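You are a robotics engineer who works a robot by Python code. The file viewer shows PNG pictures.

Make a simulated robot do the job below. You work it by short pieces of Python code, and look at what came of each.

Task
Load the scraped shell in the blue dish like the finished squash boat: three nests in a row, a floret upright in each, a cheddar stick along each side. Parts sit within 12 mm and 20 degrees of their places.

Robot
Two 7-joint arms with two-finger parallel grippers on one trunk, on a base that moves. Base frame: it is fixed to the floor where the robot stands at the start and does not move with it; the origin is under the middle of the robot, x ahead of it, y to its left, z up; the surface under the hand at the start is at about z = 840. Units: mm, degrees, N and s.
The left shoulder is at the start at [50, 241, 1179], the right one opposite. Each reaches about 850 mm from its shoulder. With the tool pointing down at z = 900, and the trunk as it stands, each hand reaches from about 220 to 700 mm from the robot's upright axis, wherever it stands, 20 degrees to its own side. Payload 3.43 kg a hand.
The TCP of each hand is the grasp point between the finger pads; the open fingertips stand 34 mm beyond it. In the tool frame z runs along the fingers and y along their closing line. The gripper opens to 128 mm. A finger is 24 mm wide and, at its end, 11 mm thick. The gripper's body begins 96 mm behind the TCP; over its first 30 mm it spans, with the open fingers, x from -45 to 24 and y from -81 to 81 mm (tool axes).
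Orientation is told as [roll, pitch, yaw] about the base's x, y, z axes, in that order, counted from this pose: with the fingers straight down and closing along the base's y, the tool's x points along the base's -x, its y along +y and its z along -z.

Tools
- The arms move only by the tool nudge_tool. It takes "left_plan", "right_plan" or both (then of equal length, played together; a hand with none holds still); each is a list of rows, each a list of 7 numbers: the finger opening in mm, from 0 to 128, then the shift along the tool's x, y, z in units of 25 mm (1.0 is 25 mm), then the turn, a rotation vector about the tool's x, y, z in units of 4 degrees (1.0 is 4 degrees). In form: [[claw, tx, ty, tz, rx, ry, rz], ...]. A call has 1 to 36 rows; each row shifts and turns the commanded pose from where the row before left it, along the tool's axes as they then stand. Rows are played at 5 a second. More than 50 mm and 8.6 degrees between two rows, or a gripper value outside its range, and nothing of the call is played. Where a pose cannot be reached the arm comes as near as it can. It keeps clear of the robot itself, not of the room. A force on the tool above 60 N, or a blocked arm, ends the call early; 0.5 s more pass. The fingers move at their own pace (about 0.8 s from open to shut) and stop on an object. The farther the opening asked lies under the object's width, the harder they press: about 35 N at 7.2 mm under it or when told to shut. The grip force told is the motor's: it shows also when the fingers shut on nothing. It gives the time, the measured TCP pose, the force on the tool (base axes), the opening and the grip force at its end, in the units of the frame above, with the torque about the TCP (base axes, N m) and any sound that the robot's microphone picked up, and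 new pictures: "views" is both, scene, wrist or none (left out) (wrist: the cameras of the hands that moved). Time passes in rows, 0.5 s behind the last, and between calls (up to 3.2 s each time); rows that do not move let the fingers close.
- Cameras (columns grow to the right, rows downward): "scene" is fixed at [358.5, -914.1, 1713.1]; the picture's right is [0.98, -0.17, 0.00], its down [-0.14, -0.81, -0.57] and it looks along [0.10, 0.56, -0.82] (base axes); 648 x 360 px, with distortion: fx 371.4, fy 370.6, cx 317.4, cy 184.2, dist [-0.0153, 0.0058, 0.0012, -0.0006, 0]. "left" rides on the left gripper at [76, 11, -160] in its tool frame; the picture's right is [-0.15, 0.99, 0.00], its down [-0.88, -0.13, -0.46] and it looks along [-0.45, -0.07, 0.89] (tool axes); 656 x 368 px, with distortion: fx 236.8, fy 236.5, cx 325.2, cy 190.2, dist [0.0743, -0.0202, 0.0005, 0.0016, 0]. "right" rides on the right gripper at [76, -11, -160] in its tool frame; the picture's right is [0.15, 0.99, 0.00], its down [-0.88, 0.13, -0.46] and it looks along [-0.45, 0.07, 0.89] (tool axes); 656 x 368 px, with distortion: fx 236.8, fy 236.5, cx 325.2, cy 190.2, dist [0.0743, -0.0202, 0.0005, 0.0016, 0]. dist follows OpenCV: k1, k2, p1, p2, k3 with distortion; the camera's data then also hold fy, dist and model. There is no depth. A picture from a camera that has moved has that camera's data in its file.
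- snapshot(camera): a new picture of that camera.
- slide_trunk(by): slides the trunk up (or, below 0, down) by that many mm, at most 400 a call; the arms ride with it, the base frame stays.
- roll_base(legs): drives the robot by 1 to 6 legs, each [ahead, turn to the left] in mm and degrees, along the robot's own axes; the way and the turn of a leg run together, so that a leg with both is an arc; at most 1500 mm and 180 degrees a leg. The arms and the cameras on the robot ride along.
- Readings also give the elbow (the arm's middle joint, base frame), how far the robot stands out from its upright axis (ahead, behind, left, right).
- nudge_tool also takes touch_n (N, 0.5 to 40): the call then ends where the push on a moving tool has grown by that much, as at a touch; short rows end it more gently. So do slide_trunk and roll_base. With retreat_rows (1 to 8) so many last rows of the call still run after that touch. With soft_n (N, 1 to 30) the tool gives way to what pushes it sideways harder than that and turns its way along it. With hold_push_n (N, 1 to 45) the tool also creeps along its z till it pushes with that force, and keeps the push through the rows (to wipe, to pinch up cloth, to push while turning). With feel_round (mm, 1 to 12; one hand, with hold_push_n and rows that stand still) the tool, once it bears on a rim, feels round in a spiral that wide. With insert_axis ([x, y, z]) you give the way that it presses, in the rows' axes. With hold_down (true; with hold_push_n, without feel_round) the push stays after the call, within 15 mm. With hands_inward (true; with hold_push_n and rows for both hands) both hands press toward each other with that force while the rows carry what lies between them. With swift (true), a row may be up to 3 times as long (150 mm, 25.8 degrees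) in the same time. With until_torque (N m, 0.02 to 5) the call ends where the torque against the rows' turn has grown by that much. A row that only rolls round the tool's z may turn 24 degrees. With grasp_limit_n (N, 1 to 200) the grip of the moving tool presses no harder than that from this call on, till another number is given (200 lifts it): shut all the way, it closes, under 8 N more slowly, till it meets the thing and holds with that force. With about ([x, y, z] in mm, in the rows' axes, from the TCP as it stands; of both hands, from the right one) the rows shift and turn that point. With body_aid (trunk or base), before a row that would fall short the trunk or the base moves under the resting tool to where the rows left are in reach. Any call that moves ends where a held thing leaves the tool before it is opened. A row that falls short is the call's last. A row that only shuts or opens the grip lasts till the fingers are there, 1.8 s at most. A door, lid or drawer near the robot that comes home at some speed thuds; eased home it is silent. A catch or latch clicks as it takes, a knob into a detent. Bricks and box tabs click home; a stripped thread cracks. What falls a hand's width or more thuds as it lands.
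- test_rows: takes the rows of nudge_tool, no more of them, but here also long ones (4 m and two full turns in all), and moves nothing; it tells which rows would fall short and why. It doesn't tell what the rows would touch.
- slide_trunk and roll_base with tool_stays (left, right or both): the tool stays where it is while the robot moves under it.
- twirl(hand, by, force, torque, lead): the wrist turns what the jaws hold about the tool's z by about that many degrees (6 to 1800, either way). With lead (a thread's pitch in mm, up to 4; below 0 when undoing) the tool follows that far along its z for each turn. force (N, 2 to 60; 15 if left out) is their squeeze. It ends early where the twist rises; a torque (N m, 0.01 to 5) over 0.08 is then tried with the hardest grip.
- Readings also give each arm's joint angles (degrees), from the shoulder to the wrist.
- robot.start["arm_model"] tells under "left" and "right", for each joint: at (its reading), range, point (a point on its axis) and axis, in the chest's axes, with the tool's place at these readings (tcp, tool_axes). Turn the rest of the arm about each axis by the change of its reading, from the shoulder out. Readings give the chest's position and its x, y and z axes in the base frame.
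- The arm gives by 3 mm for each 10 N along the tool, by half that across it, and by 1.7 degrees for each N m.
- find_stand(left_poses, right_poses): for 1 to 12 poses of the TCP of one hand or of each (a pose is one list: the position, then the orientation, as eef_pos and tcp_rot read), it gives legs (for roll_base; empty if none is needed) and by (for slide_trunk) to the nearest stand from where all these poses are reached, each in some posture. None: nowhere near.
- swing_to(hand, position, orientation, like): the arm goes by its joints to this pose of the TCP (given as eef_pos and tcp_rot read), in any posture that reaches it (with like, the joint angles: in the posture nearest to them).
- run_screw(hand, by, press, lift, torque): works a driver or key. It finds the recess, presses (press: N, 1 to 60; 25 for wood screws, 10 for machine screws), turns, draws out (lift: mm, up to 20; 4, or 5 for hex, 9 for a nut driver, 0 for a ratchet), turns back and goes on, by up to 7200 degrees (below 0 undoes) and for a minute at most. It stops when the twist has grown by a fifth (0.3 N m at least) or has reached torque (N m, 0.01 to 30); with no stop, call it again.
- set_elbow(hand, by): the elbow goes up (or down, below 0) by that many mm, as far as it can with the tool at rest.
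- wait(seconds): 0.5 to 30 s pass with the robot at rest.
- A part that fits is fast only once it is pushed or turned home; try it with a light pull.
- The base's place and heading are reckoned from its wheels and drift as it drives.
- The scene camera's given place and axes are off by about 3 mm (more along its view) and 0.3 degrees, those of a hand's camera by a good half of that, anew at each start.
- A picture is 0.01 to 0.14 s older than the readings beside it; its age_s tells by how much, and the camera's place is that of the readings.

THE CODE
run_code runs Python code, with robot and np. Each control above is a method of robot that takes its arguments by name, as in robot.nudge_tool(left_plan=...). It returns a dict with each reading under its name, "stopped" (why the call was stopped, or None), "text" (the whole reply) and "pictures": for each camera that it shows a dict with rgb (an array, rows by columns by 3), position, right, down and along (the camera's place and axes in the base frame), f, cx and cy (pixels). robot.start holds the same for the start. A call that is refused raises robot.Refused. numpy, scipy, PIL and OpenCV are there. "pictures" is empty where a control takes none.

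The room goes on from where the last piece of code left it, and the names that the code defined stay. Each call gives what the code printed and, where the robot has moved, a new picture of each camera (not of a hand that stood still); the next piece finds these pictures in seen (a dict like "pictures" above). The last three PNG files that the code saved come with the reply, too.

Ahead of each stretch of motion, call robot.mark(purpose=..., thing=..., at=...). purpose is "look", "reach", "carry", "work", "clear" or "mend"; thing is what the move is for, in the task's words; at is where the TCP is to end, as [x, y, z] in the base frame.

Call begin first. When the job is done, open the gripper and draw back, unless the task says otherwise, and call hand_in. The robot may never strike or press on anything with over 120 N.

Request:
begin()

```text
The code runs in /workdir/runs/start0.
clock: 0.0
left_eef_pos: [439.9, -2.0, 1079.6]
left_tcp_rot: [0.0, -0.1, -0.1]
left_wrist_force: [-0.3, -0.7, -0.8]
left_moment: [0.01, 0.05, -0.02]
left_gripper_width: 128.2
left_grip_force: 0.0
left_joint angles: [104.4, 10.5, -83.5, 84.1, -76.7, 100.3, -104.4]
left_elbow: [347.7, 277.8, 1254.3]
right_eef_pos: [307.1, -403.7, 1178.3]
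right_tcp_rot: [-0.2, 0.1, 0.0]
right_wrist_force: [0.5, -0.2, 0.2]
right_moment: [0.02, 0.0, -0.02]
right_gripper_width: 127.9
right_grip_force: 0.1
right_joint angles: [4.0, 110.9, 27.9, 109.4, -57.7, 110.6, -150.1]
right_elbow: [57.6, -525.6, 1298.2]
trunk travel left (down, up): [-350.0, 51.0]
robot x, y, heading: [3.3, 2.4, -0.1]
stands out: [486.0, 280.0, 337.0, 598.0]
chest position: [-1.0, -0.1, 1178.7]
chest axes: [[1.0, 0.0, 0.0], [0.0, 1.0, 0.0], [0.0, 0.0, 1.0]]
at 0 s; pictures: scene, right, left
```

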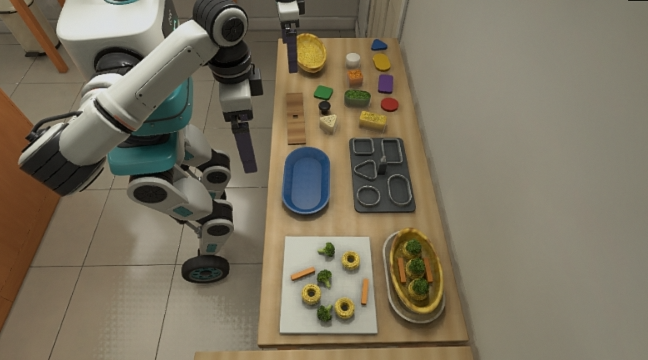

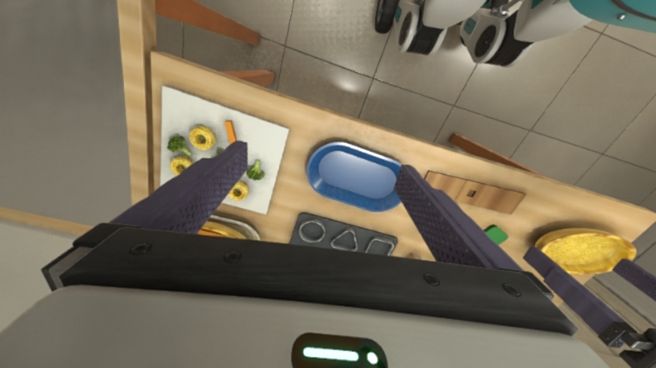

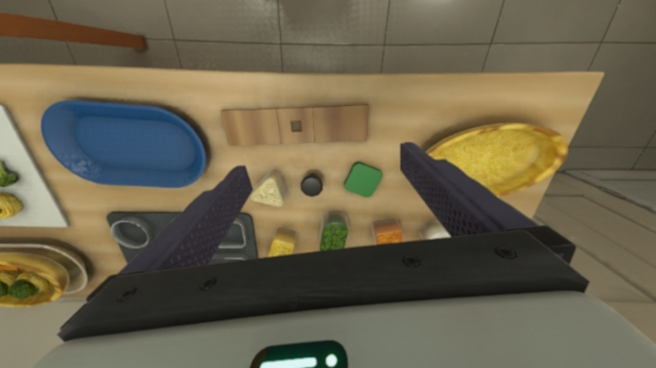

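```python
import cv2, os
from PIL import Image
print(robot.start.keys())
P=robot.start['pictures']
for k,v in P.items():
    print(k,{a:b for a,b in v.items() if a!='rgb'})
print(robot.start['arm_model'])
print(robot.start['text'])
def crop(pic,box,s,name):
    im=Image.fromarray(pic['rgb']).crop(box)
    im=im.resize((im.width*s,im.height*s),Image.LANCZOS)
    im.save(name)
crop(P['scene'],(260,210,470,350),6,'a.png')
crop(P['scene'],(260,20,440,230),5,'b.png')
crop(P['left'],(0,0,656,368),2,'c.png')
```

```text
dict_keys(['stopped', 'text', 'clock', 'left_eef_pos', 'left_tcp_rot', 'left_wrist_force', 'left_moment', 'left_gripper_width', 'left_grip_force', 'left_joint angles', 'left_elbow', 'right_eef_pos', 'right_tcp_rot', 'right_wrist_force', 'right_moment', 'right_gripper_width', 'right_grip_force', 'right_joint angles', 'right_elbow', 'trunk travel left (down, up)', 'robot x, y, heading', 'stands out', 'chest position', 'chest axes', 'pictures', 'arm_model'])
scene {'position': array([ 358.5, -914.1, 1713.1]), 'right': array([ 0.985 , -0.1723,  0.    ]), 'down': array([-0.1413, -0.8076, -0.5726]), 'along': array([ 0.0987,  0.5641, -0.8198]), 'f': 371.4, 'cx': 317.4, 'cy': 184.2, 'fy': 370.6, 'dist': array([-0.0153,  0.0058,  0.0012, -0.0006,  0.    ]), 'model': 'radial', 'age_s': 0.07}
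right {'position': array([ 231.4, -416.1, 1337.4]), 'right': array([-0.1465,  0.9892, -0.002 ]), 'down': array([0.8804, 0.1313, 0.4557]), 'along': array([ 0.4511,  0.0649, -0.8901]), 'f': 236.8, 'cx': 325.2, 'cy': 190.2, 'fy': 236.5, 'dist': array([ 0.0743, -0.0202,  0.0005,  0.0016,  0.    ]), 'model': 'radial', 'age_s': 0.048}
left {'position': array([ 363.8,    8.6, 1239.2]), 'right': array([ 1.467e-01,  9.892e-01, -8.000e-04]), 'down': array([ 0.8811, -0.1303,  0.4546]), 'along': array([ 0.4496, -0.0674, -0.8907]), 'f': 236.8, 'cx': 325.2, 'cy': 190.2, 'fy': 236.5, 'dist': array([ 0.0743, -0.0202,  0.0005,  0.0016,  0.    ]), 'model': 'radial', 'age_s': 0.023}
{'left': {'at': [104.36, 10.51, -83.55, 84.06, -76.67, 100.26, -104.41], 'range': [[-66.0, 170.0], [-23.0, 147.0], [-147.0, 147.0], [2.0, 144.0], [-164.0, 164.0], [-115.0, 115.0], [-172.0, 172.0]], 'point': [[50.0, 176.8, 0.0], [50.0, 241.2, 0.0], [138.6, 258.1, 22.7], [348.2, 278.1, 78.7], [390.4, 192.3, 100.3], [440.5, -2.1, 136.7], [440.5, -2.1, 81.7]], 'axis': [[0.0, -1.0, 0.0], [-0.2481, 0.0, 0.9687], [-0.9525, -0.1824, -0.2439], [0.2664, -0.1105, -0.9575], [-0.2455, 0.9529, -0.1783], [0.9684, 0.2494, -0.0002], [0.0001, 0.0002, 1.0]], 'slides': [False, False, False, False, False, False, False], 'tcp': [440.5, -2.1, -99.3], 'tool_axes': [[-1.0, -0.0006, 0.0001], [-0.0006, 1.0, -0.0002], [-0.0001, -0.0002, -1.0]]}, 'right': {'at': [4.05, 110.94, 27.87, 109.37, -57.75, 110.62, -150.08], 'range': [[-66.0, 170.0], [-23.0, 147.0], [-147.0, 147.0], [2.0, 144.0], [-164.0, 164.0], [-115.0, 115.0], [-172.0, 172.0]], 'point': [[50.0, -176.7, 0.0], [50.0, -241.1, 0.0], [47.7, -328.0, 33.2], [59.2, -527.3, 120.5], [142.2, -499.0, 164.2], [307.7, -403.6, 235.9], [307.7, -403.7, 180.9]], 'axis': [[0.0, -1.0, 0.0], [-0.9975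, 0.0, -0.0706], [-0.0252, -0.934, 0.3565], [-0.5245, 0.3159, 0.7906], [0.8112, 0.4674, 0.3514], [-0.4986, 0.8669, -0.0022], [0.0003, -0.0023, -1.0]], 'slides': [False, False, False, False, False, False, False], 'tcp': [307.8, -404.2, -0.1], 'tool_axes': [[-1.0, 0.0003, -0.0003], [0.0003, 1.0, -0.0023], [0.0003, -0.0023, -1.0]]}}
clock: 0.0
left_eef_pos: [439.9, -2.0, 1079.6]
left_tcp_rot: [0.0, -0.1, -0.1]
left_wrist_force: [-0.3, -0.7, -0.8]
left_moment: [0.01, 0.05, -0.02]
left_gripper_width: 128.2
left_grip_force: 0.0
left_joint angles: [104.4, 10.5, -83.5, 84.1, -76.7, 100.3, -104.4]
left_elbow: [347.7, 277.8, 1254.3]
right_eef_pos: [307.1, -403.7, 1178.3]
right_tcp_rot: [-0.2, 0.1, 0.0]
right_wrist_force: [0.5, -0.2, 0.2]
right_moment: [0.02, 0.0, -0.02]
right_gripper_width: 127.9
right_grip_force: 0.1
right_joint angles: [4.0, 110.9, 27.9, 109.4, -57.7, 110.6, -150.1]
right_elbow: [57.6, -525.6, 1298.2]
trunk travel left (down, up): [-350.0, 51.0]
robot x, y, heading: [3.3, 2.4, -0.1]
stands out: [486.0, 280.0, 337.0, 598.0]
chest position: [-1.0, -0.1, 1178.7]
chest axes: [[1.0, 0.0, 0.0], [0.0, 1.0, 0.0], [0.0, 0.0, 1.0]]
at 0 s; pictures: a.png, b.png, c.png
```

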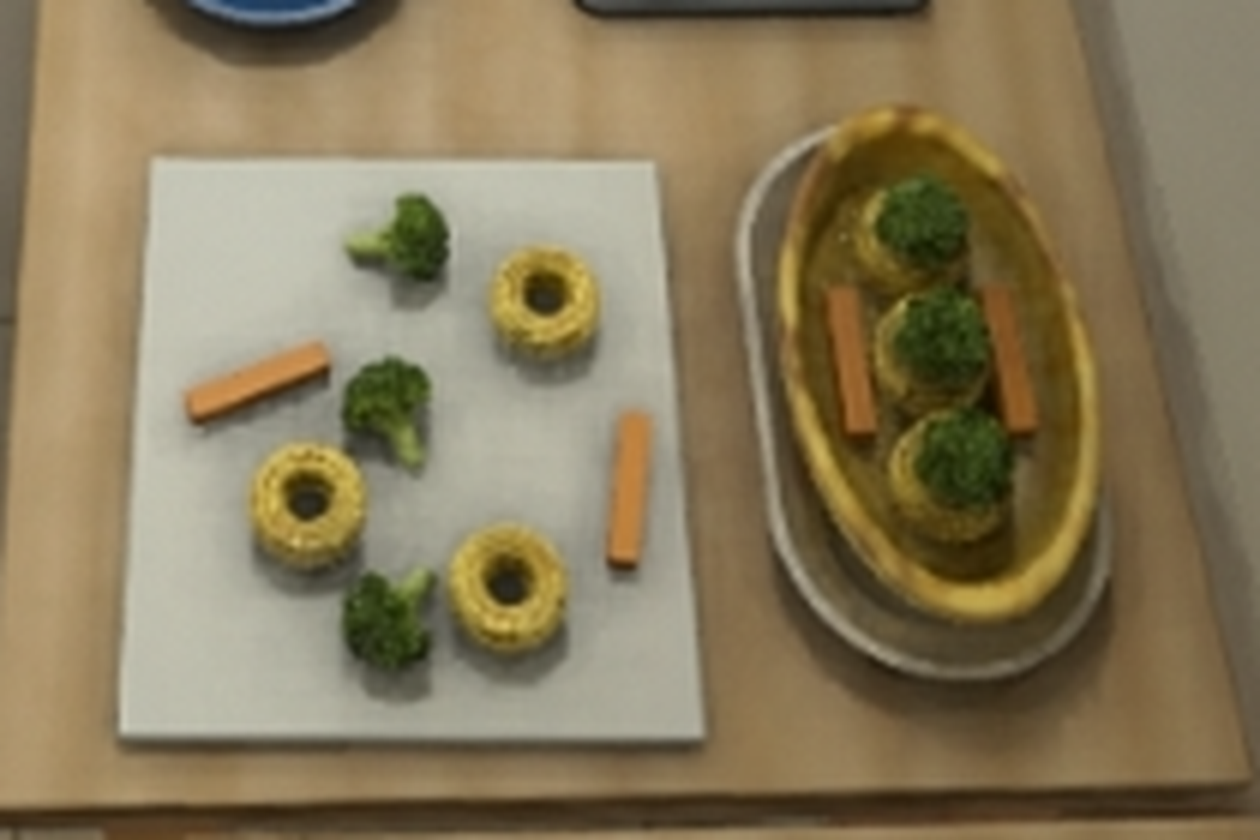

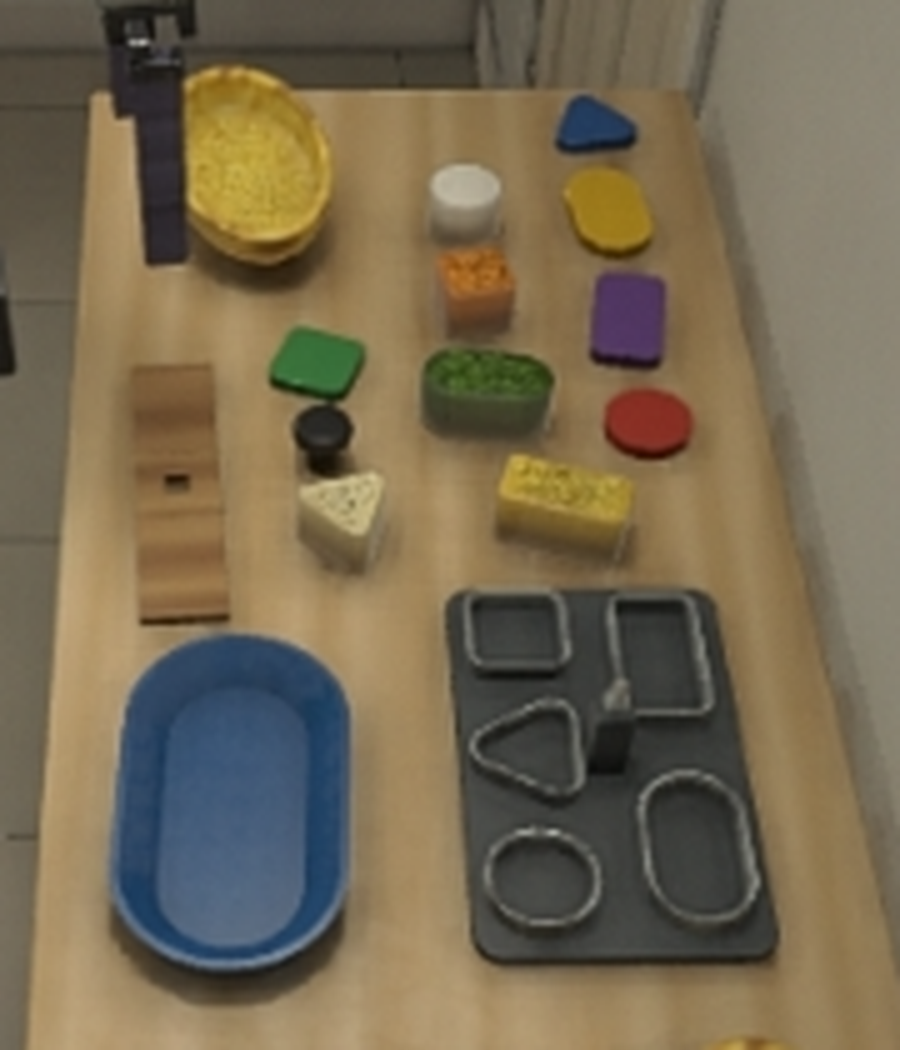

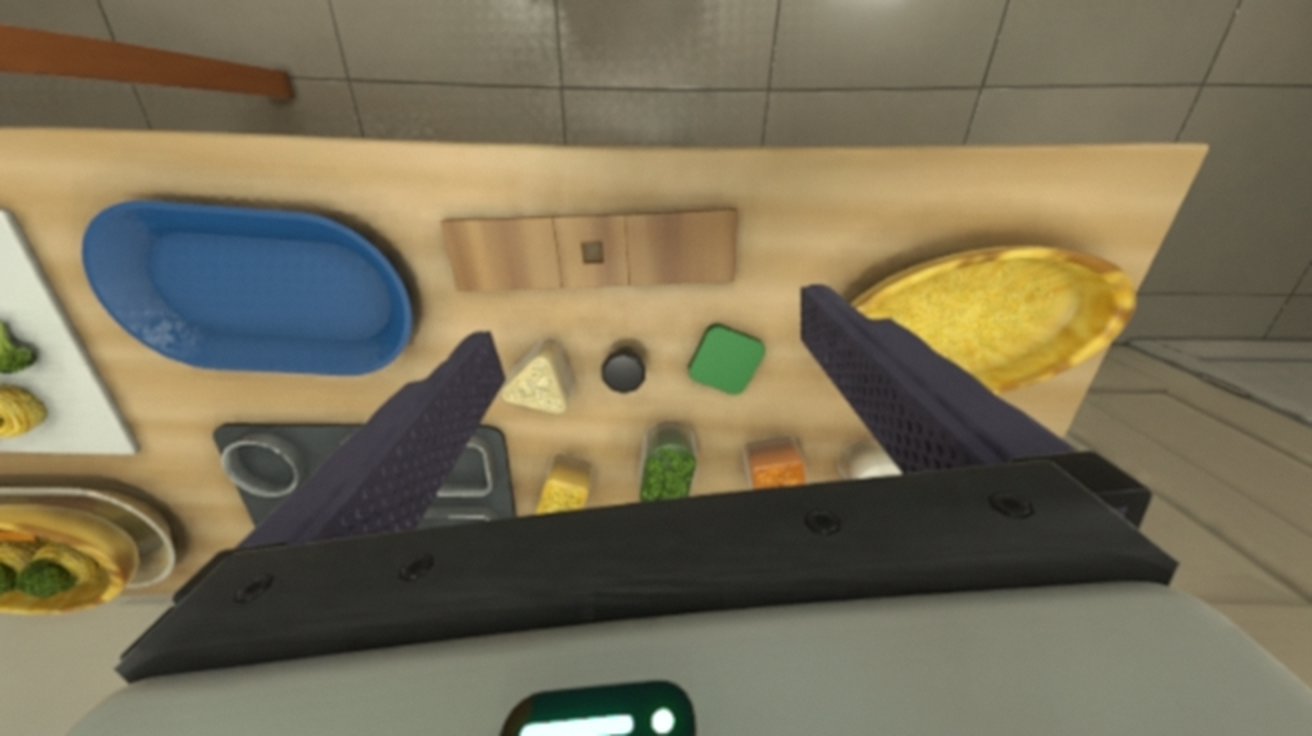

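```python
from scipy.spatial.transform import Rotation as Rot
def K(p): return np.array([[p['f'],0,p['cx']],[0,p.get('fy',p['f']),p['cy']],[0,0,1]])
def Rc(p):
    R=np.array([p['right'],p['down'],p['along']],float)
    U,_,Vt=np.linalg.svd(R); return U@Vt
def ray(p,uv):
    uv=np.atleast_2d(np.array(uv,float))
    n=cv2.undistortPointsIter(uv.reshape(-1,1,2),K(p),np.array(p['dist'],float),None,None,(cv2.TERM_CRITERIA_COUNT|cv2.TERM_CRITERIA_EPS,50,1e-9)).reshape(-1,2)
    d=np.c_[n,np.ones(len(n))]@Rc(p)
    return d/np.linalg.norm(d,axis=1)[:,None]
def onz(p,uv,z):
    d=ray(p,uv); o=np.array(p['position'],float)
    t=(z-o[2])/d[:,2]
    r=o+d*t[:,None]
    return r[0] if np.ndim(uv)==1 else r
def proj(p,X):
    X1=np.atleast_2d(np.array(X,float))
    c=(X1-np.array(p['position']))@Rc(p).T
    x=c[:,0]/c[:,2]; y=c[:,1]/c[:,2]
    k1,k2,p1,p2,k3=p['dist']; r2=x*x+y*y
    rad=1+k1*r2+k2*r2*r2+k3*r2**3
    xd=x*rad+2*p1*x*y+p2*(r2+2*x*x); yd=y*rad+p1*(r2+2*y*y)+2*p2*x*y
    uv=np.c_[p['f']*xd+p['cx'],p.get('fy',p['f'])*yd+p['cy']]
    return uv[0] if np.ndim(X)==1 else uv
def tri(obs):
    A=np.zeros((3,3));b=np.zeros(3)
    for p,uv in obs:
        d=ray(p,uv)[0];M=np.eye(3)-np.outer(d,d);A+=M;b+=M@np.array(p['position'])
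    X=np.linalg.solve(A,b)
    return X,[np.round(proj(p,X)-np.array(uv),1) for p,uv in obs]
def ortho(p,xr,yr,z,s=3,grid=20,interp=cv2.INTER_CUBIC):
    # image: columns = +x ; rows = -y (like the scene camera)
    xs=np.arange(xr[0],xr[1],1/s); ys=np.arange(yr[1],yr[0],-1/s)
    X,Y=np.meshgrid(xs,ys)
    uv=proj(p,np.c_[X.ravel(),Y.ravel(),np.full(X.size,z)]).astype(np.float32)
    im=cv2.remap(p['rgb'],uv[:,0].reshape(X.shape),uv[:,1].reshape(X.shape),interp)
    im=np.ascontiguousarray(im)
    if grid:
        for x in range(int(np.ceil(xr[0]/grid))*grid,int(xr[1]),grid):
            for y in range(int(np.ceil(yr[0]/grid))*grid,int(yr[1]),grid):
                cv2.circle(im,(int((x-xr[0])*s),int((yr[1]-y)*s)),1,(255,0,255),-1)
            cv2.putText(im,str(x),(int((x-xr[0])*s)-12,12),0,0.35,(0,0,0),1)
        for y in range(int(np.ceil(yr[0]/grid))*grid,int(yr[1]),grid):
            cv2.putText(im,str(y),(0,int((yr[1]-y)*s)+4),0,0.35,(0,0,0),1)
    return im
def sv(im,name): Image.fromarray(im).save(name)
def crop(pic,box,s,name=None,ticks=10):
    im=np.array(Image.fromarray(pic['rgb']).crop(box).resize(((box[2]-box[0])*s,(box[3]-box[1])*s),Image.BICUBIC))
    if ticks:
        for u in range((box[0]//ticks+1)*ticks,box[2],ticks):
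            x=int((u-box[0]+.5)*s); cv2.line(im,(x,0),(x,6),(255,0,255),1); cv2.putText(im,str(u),(x-12,18),0,0.4,(255,0,255),1)
        for v in range((box[1]//ticks+1)*ticks,box[3],ticks):
            y=int((v-box[1]+.5)*s); cv2.line(im,(0,y),(6,y),(255,0,255),1); cv2.putText(im,str(v),(8,y+4),0,0.4,(255,0,255),1)
    if name: sv(im,name)
    return im
S0,L0,R0=P['scene'],P['left'],P['right']
crop(L0,(400,100,600,220),6,'a.png')
crop(R0,(500,200,656,300),7,'b.png')
crop(S0,(280,20,350,90),12,'c.png')
print(onz(S0,[311,53],880), onz(S0,[306,181],860),onz(S0,[328,285],850),onz(S0,[416,268],880))
```

```text
[536.75782177 239.73528285 880.        ] [ 431.43302768 -310.74363906  860.        ] [ 436.72403138 -613.79535851  850.        ] [ 646.92540986 -619.74452182  880.        ]
at 0 s; pictures: a.png, b.png, c.png
```

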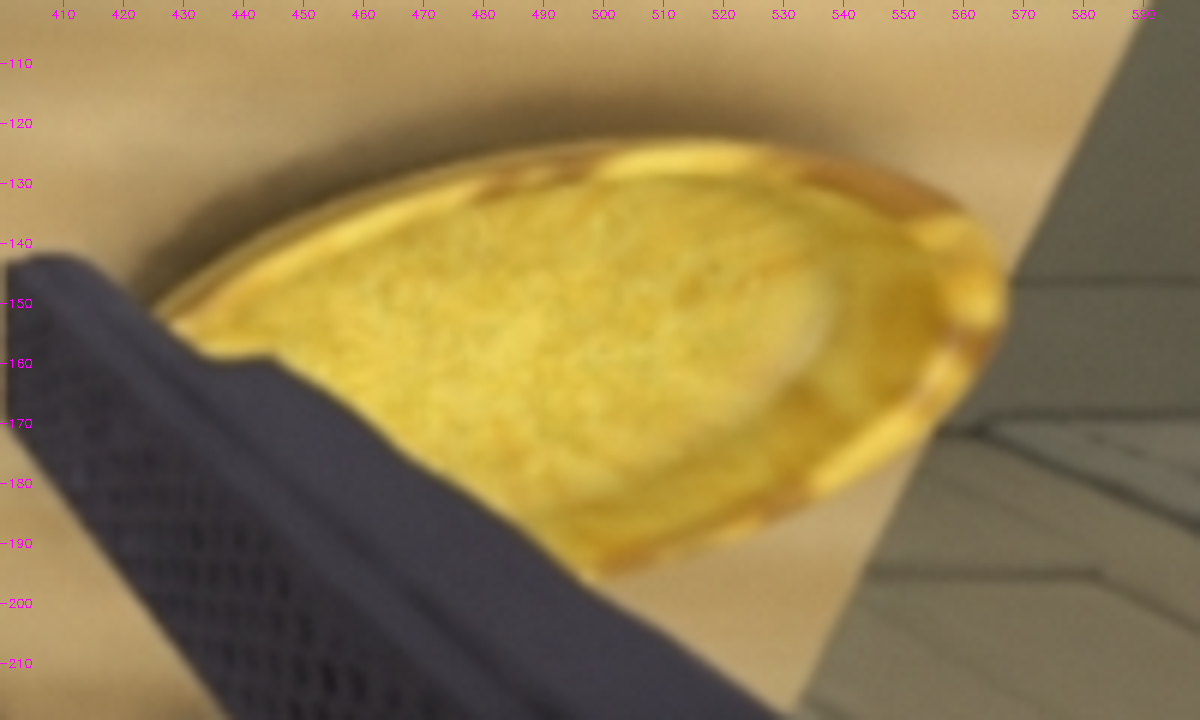

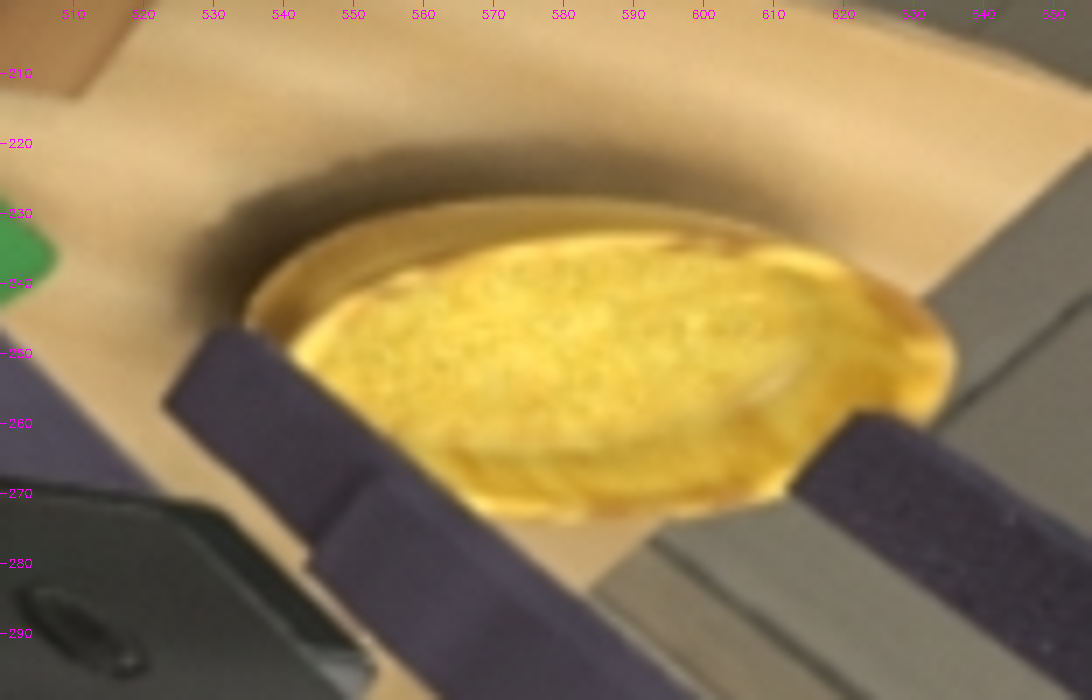

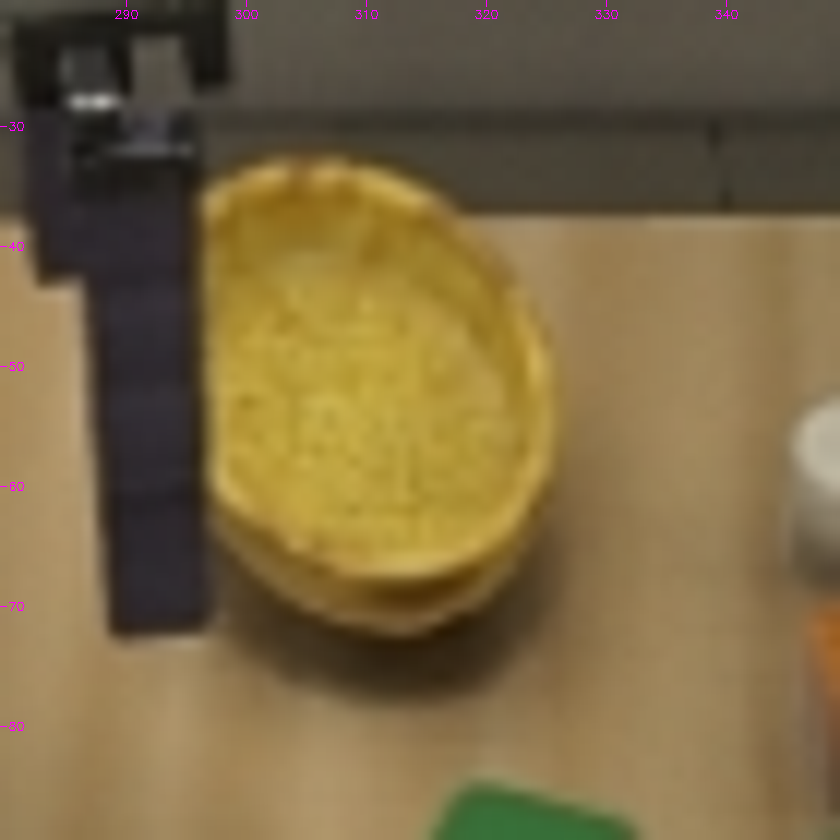

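```python
from scipy.optimize import least_squares
def cp(box,s,pts): return np.array(pts,float)/s+np.array(box[:2])-0.5
oL=cp((400,100),6,[(1007,290),(960,215),(880,180),(800,155),(700,141),(600,152),(480,180),(350,215),(250,265),(170,315),(600,577),(700,547),(800,507),(900,452),(960,400),(995,345)])
oR=cp((500,200),7,[(295,355),(340,302),(400,275),(500,243),(620,233),(740,238),(840,265),(915,297),(957,355),(940,420),(780,497),(680,517),(560,522),(480,512)])
oS=cp((280,20),12,[(205,200),(260,168),(320,158),(400,175),(470,228),(520,290),(555,380),(550,460),(510,535),(450,570),(380,578),(300,560),(230,510)])
def ell(q,n=720):
    t=np.linspace(0,2*np.pi,n); th=np.radians(q[5])
    u=np.array([np.cos(th),np.sin(th)]);v=np.array([-u[1],u[0]])
    xy=q[:2]+np.outer(q[3]*np.cos(t),u)+np.outer(q[4]*np.sin(t),v)
    return np.c_[xy,np.full(n,q[2])]
def curve_res(uvc,pts):
    out=[]
    for a in pts:
        d=np.linalg.norm(uvc-a,axis=1);i=min(np.argmin(d),len(uvc)-2)
        t=uvc[i+1]-uvc[i];t/=np.linalg.norm(t)+1e-12
        out.append(t[0]*(a-uvc[i])[1]-t[1]*(a-uvc[i])[0])
    return out
def fit_ell(obs,q0,fn=ell):
    def f(q):
        E=fn(np.array(q));return np.concatenate([curve_res(proj(p,E),pts) for p,pts in obs])
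    r=least_squares(f,q0,diff_step=None,x_scale=1.0)
    return r.x,np.std(r.fun)
print(fit_ell([(L0,oL),(R0,oR),(S0,oS)],[537,240,890,110,55,90]))
print(fit_ell([(L0,oL),(S0,oS)],[537,240,890,110,55,90]))
crop(R0,(150,75,310,245),6,'a.png')
crop(L0,(0,85,220,310),5,'b.png')
crop(S0,(375,220,455,330),10,'c.png')
```

```text
(array([529.47372739, 229.33072584, 896.11607323, 104.0270258 ,
        57.68105377,  88.5632191 ]), np.float64(0.888361316412283))
(array([525.09152017, 218.30403136, 909.17892241, 102.17258703,
        56.73823053,  90.4454851 ]), np.float64(0.5556773346941206))
at 0 s; pictures: a.png, b.png, c.png
```

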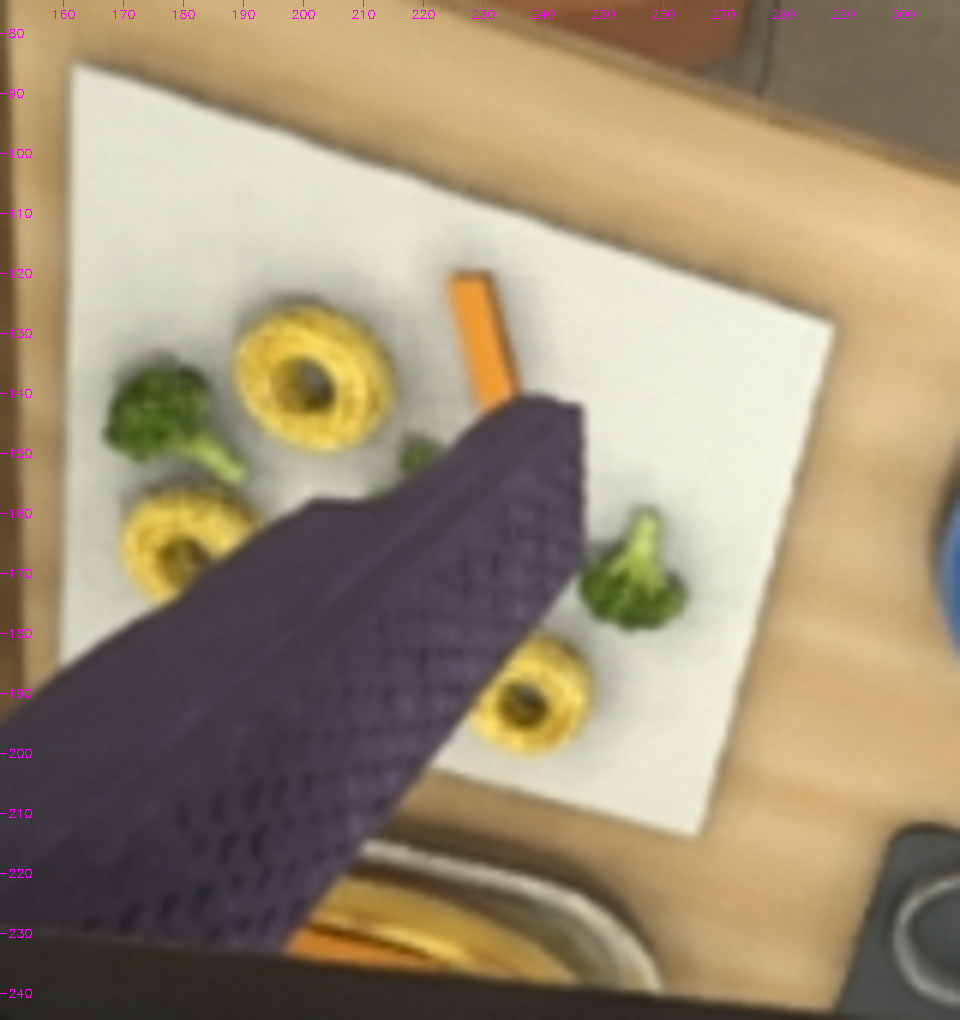

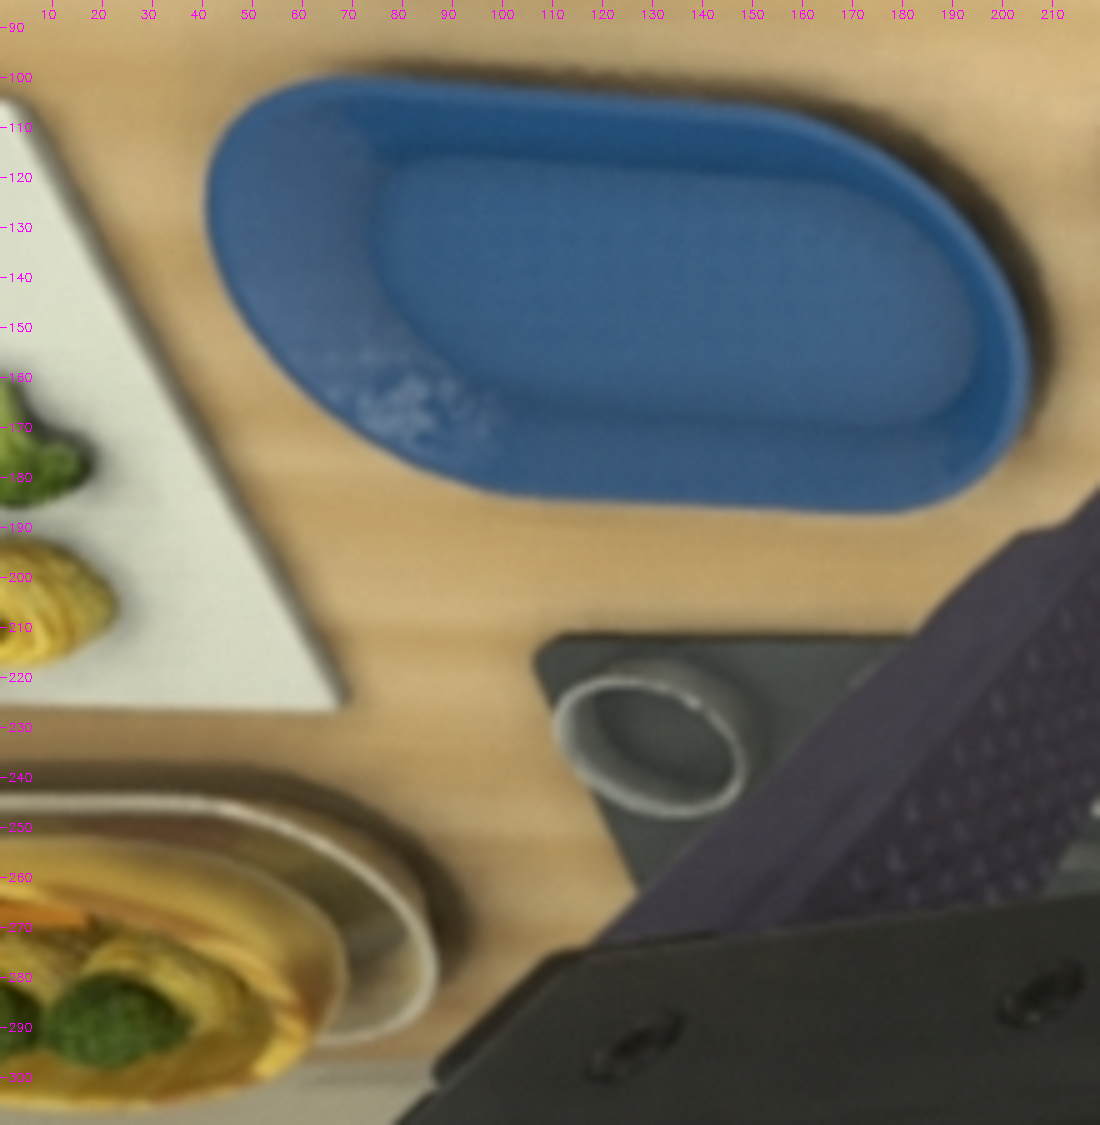

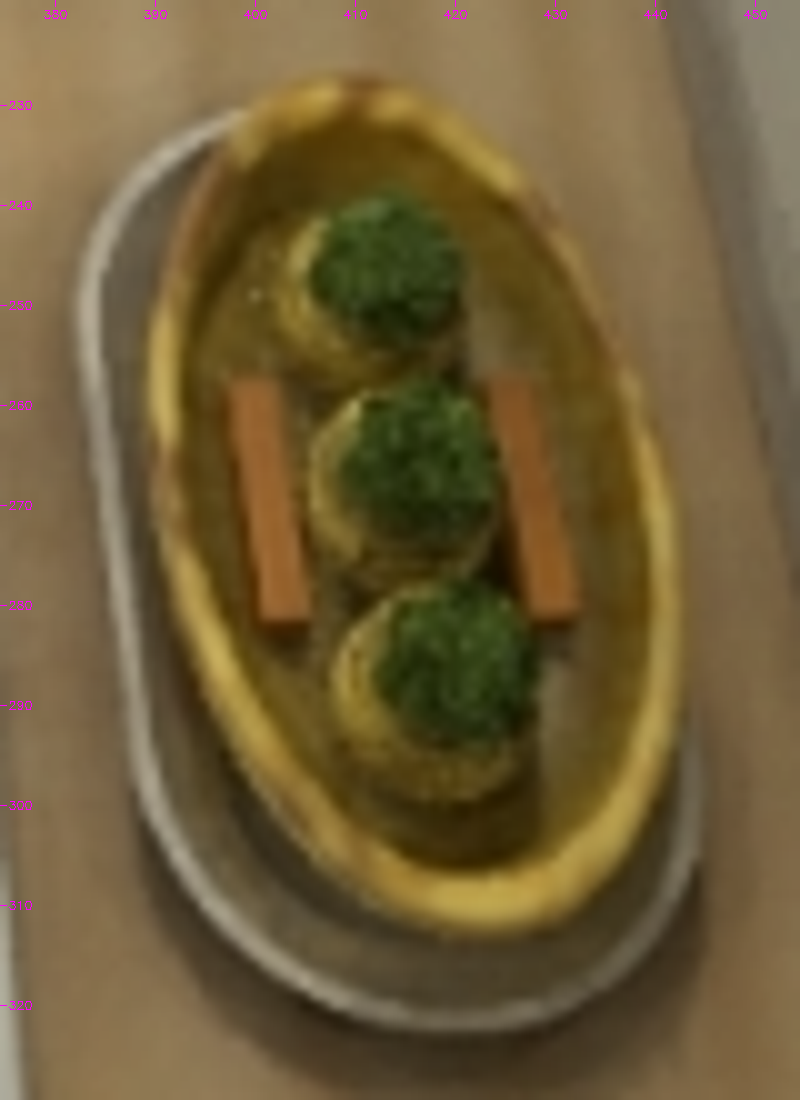

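```python
crop(R0,(295,130,535,260),6,'a.png')
crop(L0,(210,95,420,255),6,'b.png')
crop(S0,(275,80,420,220),8,'c.png')
```

```text
at 0 s; pictures: a.png, b.png, c.png
```

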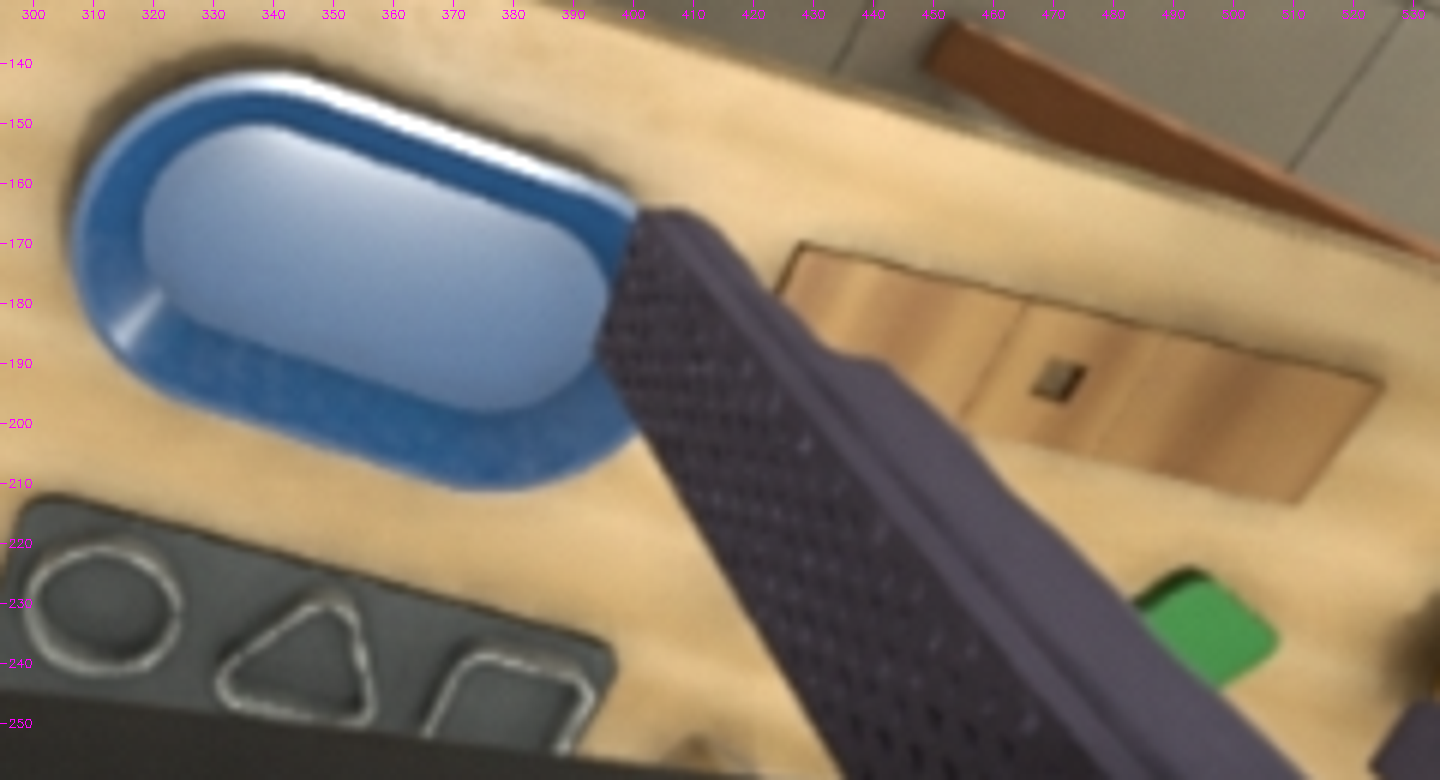

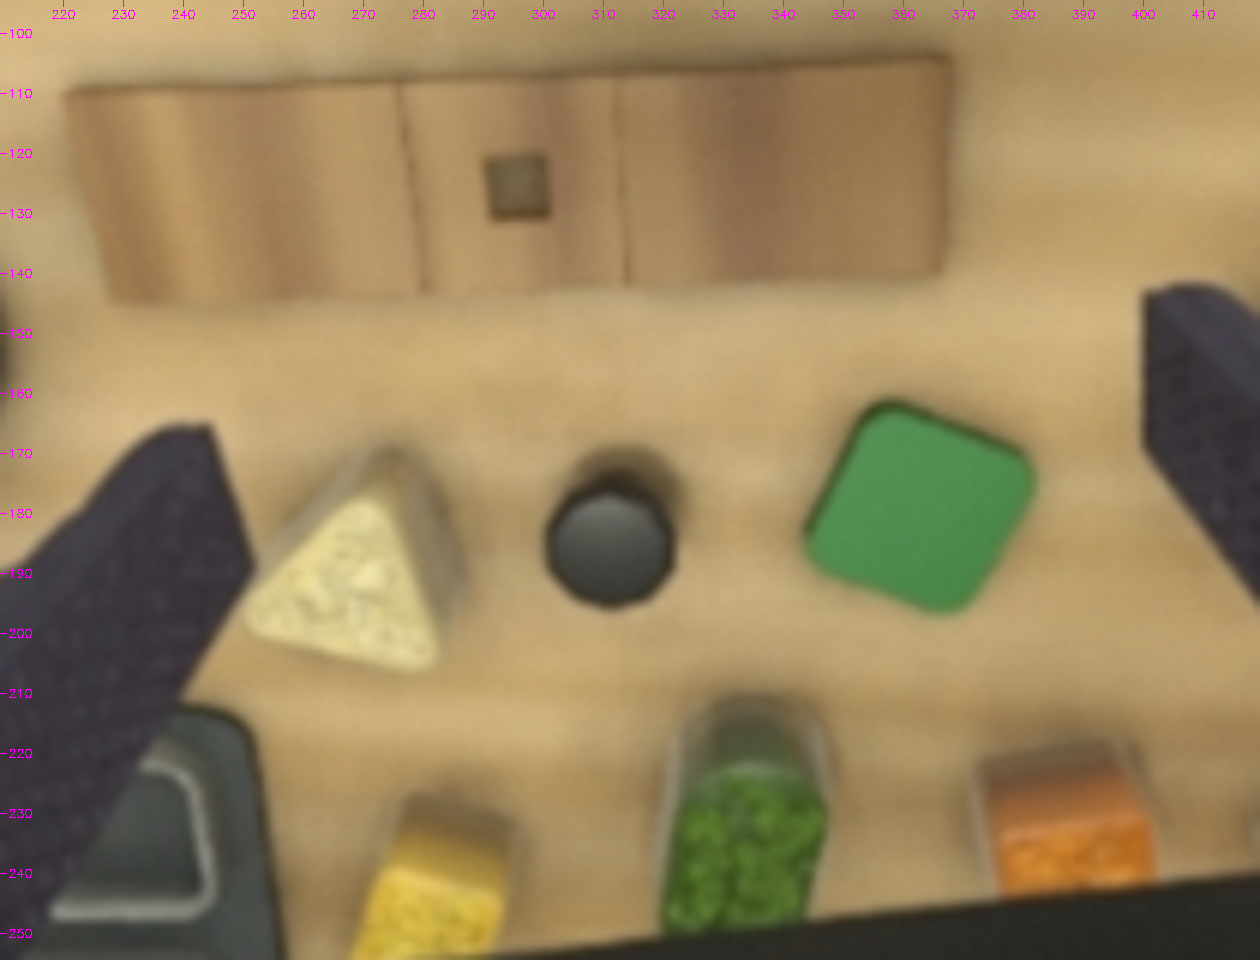

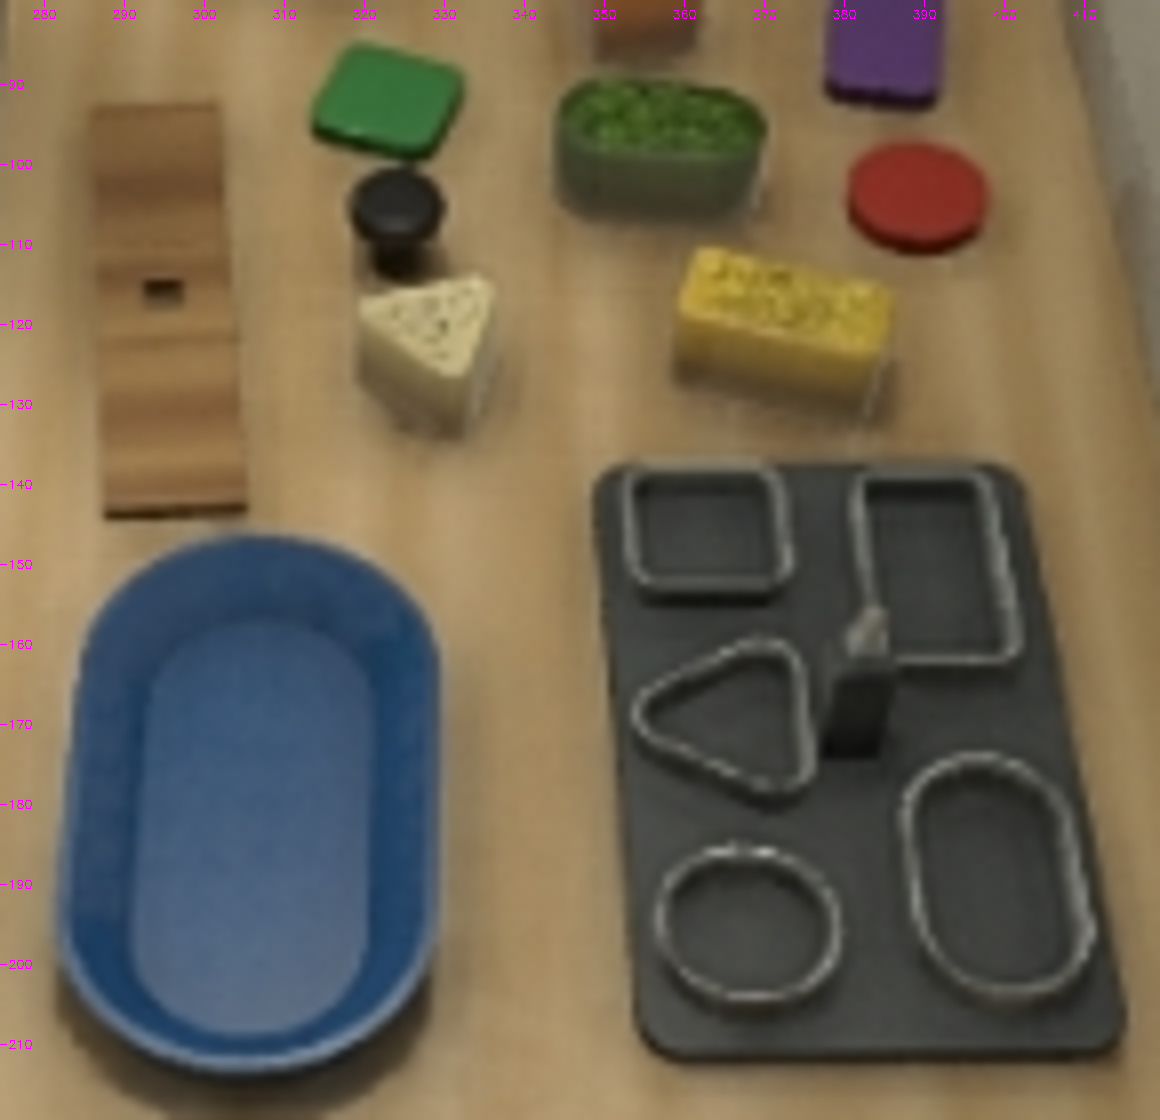

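```python
bR1=(150,75);bR2=(295,130);bL1=(0,85);bL2=(210,95);bS1=(260,210);bS2=(275,80)
LM={
 'board_nf':[('S',cp(bS1,6,(152,158))),('R',cp(bR1,6,(836,324))),('L',cp(bL1,5,(8,104)))],
 'board_ff':[('S',cp(bS1,6,(655,162))),('R',cp(bR1,6,(697,835))),('L',cp(bL1,5,(338,711)))],
 'board_nn':[('S',cp(bS1,6,(120,737))),('R',cp(bR1,6,(75,66)))],
 'wood_a':[('S',cp(bS2,8,(104,511))),('R',cp(bR2,6,(803,246))),('L',cp(bL2,6,(66,95)))],
 'wood_b':[('S',cp(bS2,8,(246,505))),('L',cp(bL2,6,(112,304)))],
 'wood_c':[('S',cp(bS2,8,(90,105))),('R',cp(bR2,6,(1385,383))),('L',cp(bL2,6,(951,59)))],
 'wood_d':[('S',cp(bS2,8,(217,102))),('R',cp(bR2,6,(1297,503))),('L',cp(bL2,6,(944,273)))],
 'wood_h':[('S',cp(bS2,8,(163,293))),('R',cp(bR2,6,(1059,381))),('L',cp(bL2,6,(518,186)))],
 'knob':[('S',cp(bS2,8,(397,203))),('L',cp(bL2,6,(611,549)))],
 'green':[('S',cp(bS2,8,(388,95))),('L',cp(bL2,6,(921,511)))],
 'ring':[('S',cp(bS2,8,(749,924))),('R',cp(bR2,6,(104,608))),('L',cp(bL1,5,(650,746)))],
 'tabfl':[('S',cp((260,20),5,(92,92))),('L',np.array([603,71.8]))],
 'nestA':[('S',cp(bS1,6,(546,291))),('R',cp(bR1,6,(524,707)))],
 'nestB':[('S',cp(bS1,6,(310,492))),('R',cp(bR1,6,(303,385)))],
}
C={'S':S0,'L':L0,'R':R0}
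for k,o in LM.items():
    X,r=tri([(C[c],uv) for c,uv in o]);print(k,X.round(1),r)
def adj(p,d):
    q=dict(p);R=Rc(p)@Rot.from_rotvec(np.radians(d[3:])).as_matrix()
    q['right'],q['down'],q['along']=R;q['position']=np.array(p['position'])+d[:3];return q
names=list(LM)
X0=np.array([tri([(C[c],uv) for c,uv in LM[k]])[0] for k in names])
def f(x):
    cams={c:adj(C[c],x[6*i:6*i+6]) for i,c in enumerate('SLR')}
    X=x[18:].reshape(-1,3);r=[]
    for k,Xi in zip(names,X):
        for c,uv in LM[k]: r+=list((proj(cams[c],Xi)-uv)/0.35)
    r+=list(x[0:3]/3)+list(x[3:6]/0.3)+list(x[6:9]/2)+list(x[9:12]/0.25)+list(x[12:15]/2)+list(x[15:18]/0.25)
    Z=dict(zip(names,X))
    r+=[(Z['board_nf'][2]-Z['board_ff'][2])/.3,(Z['board_nf'][2]-Z['board_nn'][2])/.3]+[(Z['wood_a'][2]-Z['wood_'+k][2])/.3 for k in 'bcd']
    return np.array(r)
s=least_squares(f,np.r_[np.zeros(18),X0.ravel()])
print(s.x[:18].reshape(3,6).round(2),s.cost)
for k,X in zip(names,s.x[18:].reshape(-1,3)):print(k,X.round(1))
dS,dL,dR=s.x[:18].reshape(3,6)
S1,L1,R1=adj(S0,dS),adj(L0,dL),adj(R0,dR)
print('shell',fit_ell([(L1,oL),(R1,oR),(S1,oS)],[537,240,890,110,55,90]))
def stad(q,n=720):
    a,b=q[3],q[4];t=np.linspace(-np.pi/2,np.pi/2,n//4);s=np.linspace(a-b,b-a,n//4+2)[1:-1]
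    pts=np.r_[np.c_[a-b+b*np.cos(t),b*np.sin(t)],np.c_[s,np.full(len(s),b)],np.c_[b-a-b*np.cos(t),-b*np.sin(t)],np.c_[-s,np.full(len(s),-b)]]
    th=np.radians(q[5]);u=np.array([np.cos(th),np.sin(th)]);v=np.array([-u[1],u[0]])
    return np.c_[q[:2]+np.outer(pts[:,0],u)+np.outer(pts[:,1],v),np.full(len(pts),q[2])]
dSr=cp(bS2,8,[(260,534),(170,555),(100,615),(72,700),(63,800),(56,900),(85,990),(150,1052),(240,1075),(330,1055),(405,995),(439,910),(441,800),(441,680),(410,600),(340,550)])
dRr=cp(bR2,6,[(73,240),(100,160),(170,95),(270,70),(400,110),(520,153),(620,195),(620,450),(560,480),(480,491),(380,465),(280,432),(170,398),(100,330)])
dLr=cp(bL1,5,[(205,200),(240,120),(340,76),(500,87),(760,108),(900,165),(1000,270),(1031,370),(990,470),(890,514),(700,506),(520,496),(380,443),(260,335)])
print('dish rim',fit_ell([(L1,dLr),(R1,dRr),(S1,dSr)],[431,-311,870,115,65,80],stad))
dSf=cp(bS2,8,[(265,620),(190,640),(150,690),(141,800),(133,910),(165,995),(245,1035),(330,1000),(367,920),(371,800),(373,700),(340,645)])
dRf=cp(bR2,6,[(143,230),(175,160),(260,124),(400,168),(540,218),(600,275),(570,385),(490,412),(400,388),(300,355),(190,312)])
dLf=cp(bL1,5,[(378,230),(400,170),(470,155),(650,168),(820,183),(930,245),(976,340),(940,410),(860,425),(700,418),(540,405),(430,340)])
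print('dish floor',fit_ell([(L1,dLf),(R1,dRf),(S1,dSf)],[431,-311,845,90,40,80],stad))
```

```text
board_nf [ 350.  -471.2  855.1] [array([-0.5,  0.9]), array([1.2, 0.9]), array([-1.1,  0.2])]
board_ff [ 561.8 -510.6  855.3] [array([-0.2,  0.9]), array([1., 1.]), array([-0.8, -0.2])]
board_nn [ 309.3 -703.6  857.6] [array([-0.7,  0.3]), array([0.4, 1. ])]
wood_a [ 397.9 -161.1  852.6] [array([0.1, 1.3]), array([2.1, 1. ]), array([-0.9, -0.3])]
wood_b [ 451.8 -165.4  856.4] [array([-0.,  0.]), array([0., 0.])]
wood_c [421.2  65.1 853.7] [array([0.2, 1.5]), array([2.9, 1.4]), array([-0.4, -0.6])]
wood_d [475.5  60.  852.9] [array([0.4, 1.2]), array([2.4, 1.3]), array([-0.4, -0.9])]
wood_h [436.3 -50.7 854.2] [array([0.2, 1.3]), array([2.3, 0.9]), array([-0.5, -0.1])]
knob [533.  -40.1 882.9] [array([-0.1,  0.1]), array([0.1, 0.3])]
green [545.4  48.8 860.4] [array([-0.3,  0.2]), array([0.2, 0.6])]
ring [ 587.7 -395.1  867.8] [array([-0.5,  1.2]), array([0.9, 1.2]), array([-0.3, -0. ])]
tabfl [429.2 368.1 870.7] [array([ 0., -0.]), array([-0. , -0.1])]
nestA [ 497.7 -569.9  881.5] [array([-0.6,  0.6]), array([0.4, 0.9])]
nestB [ 390.4 -634.8  883.1] [array([-1.2,  0.7]), array([0.6, 1.6])]
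[[-1.18 -0.6   0.1   0.28 -0.01  0.14]
 [ 0.09 -0.47 -1.05 -0.11 -0.06 -0.14]
 [ 0.43  0.74  1.01 -0.14  0.06 -0.06]] 7.600643013015743
board_nf [ 350.9 -472.3  850.6]
board_ff [ 564.3 -511.7  850.6]
board_nn [ 310.  -706.3  850.6]
wood_a [ 398.9 -160.8  849. ]
wood_b [ 453.2 -167.4  849. ]
wood_c [422.2  66.7 849. ]
wood_d [477.1  61.6 849. ]
wood_h [437.3 -49.9 850.3]
knob [535.5 -40.4 874.7]
green [548.2  50.2 850.3]
ring [ 589.9 -395.7  863.8]
tabfl [432.9 394.6 843.8]
nestA [ 500.6 -571.2  874.8]
nestB [ 391.9 -636.9  876.5]
shell (array([527.58393063, 223.74186217, 901.16212919, 104.25860225,
        57.93176196,  90.46591187]), np.float64(0.589016234727098))
dish rim (array([ 432.71471733, -312.09025355,  868.09461864,  115.19589627,
         65.55212723,   78.116807  ]), np.float64(0.3099740477268572))
dish floor (array([ 432.85229875, -311.67906513,  848.63141134,   89.34560315,
         41.29637043,   77.95404997]), np.float64(0.3792550222003737))
at 0 s; pictures: none, as the robot has not moved
```

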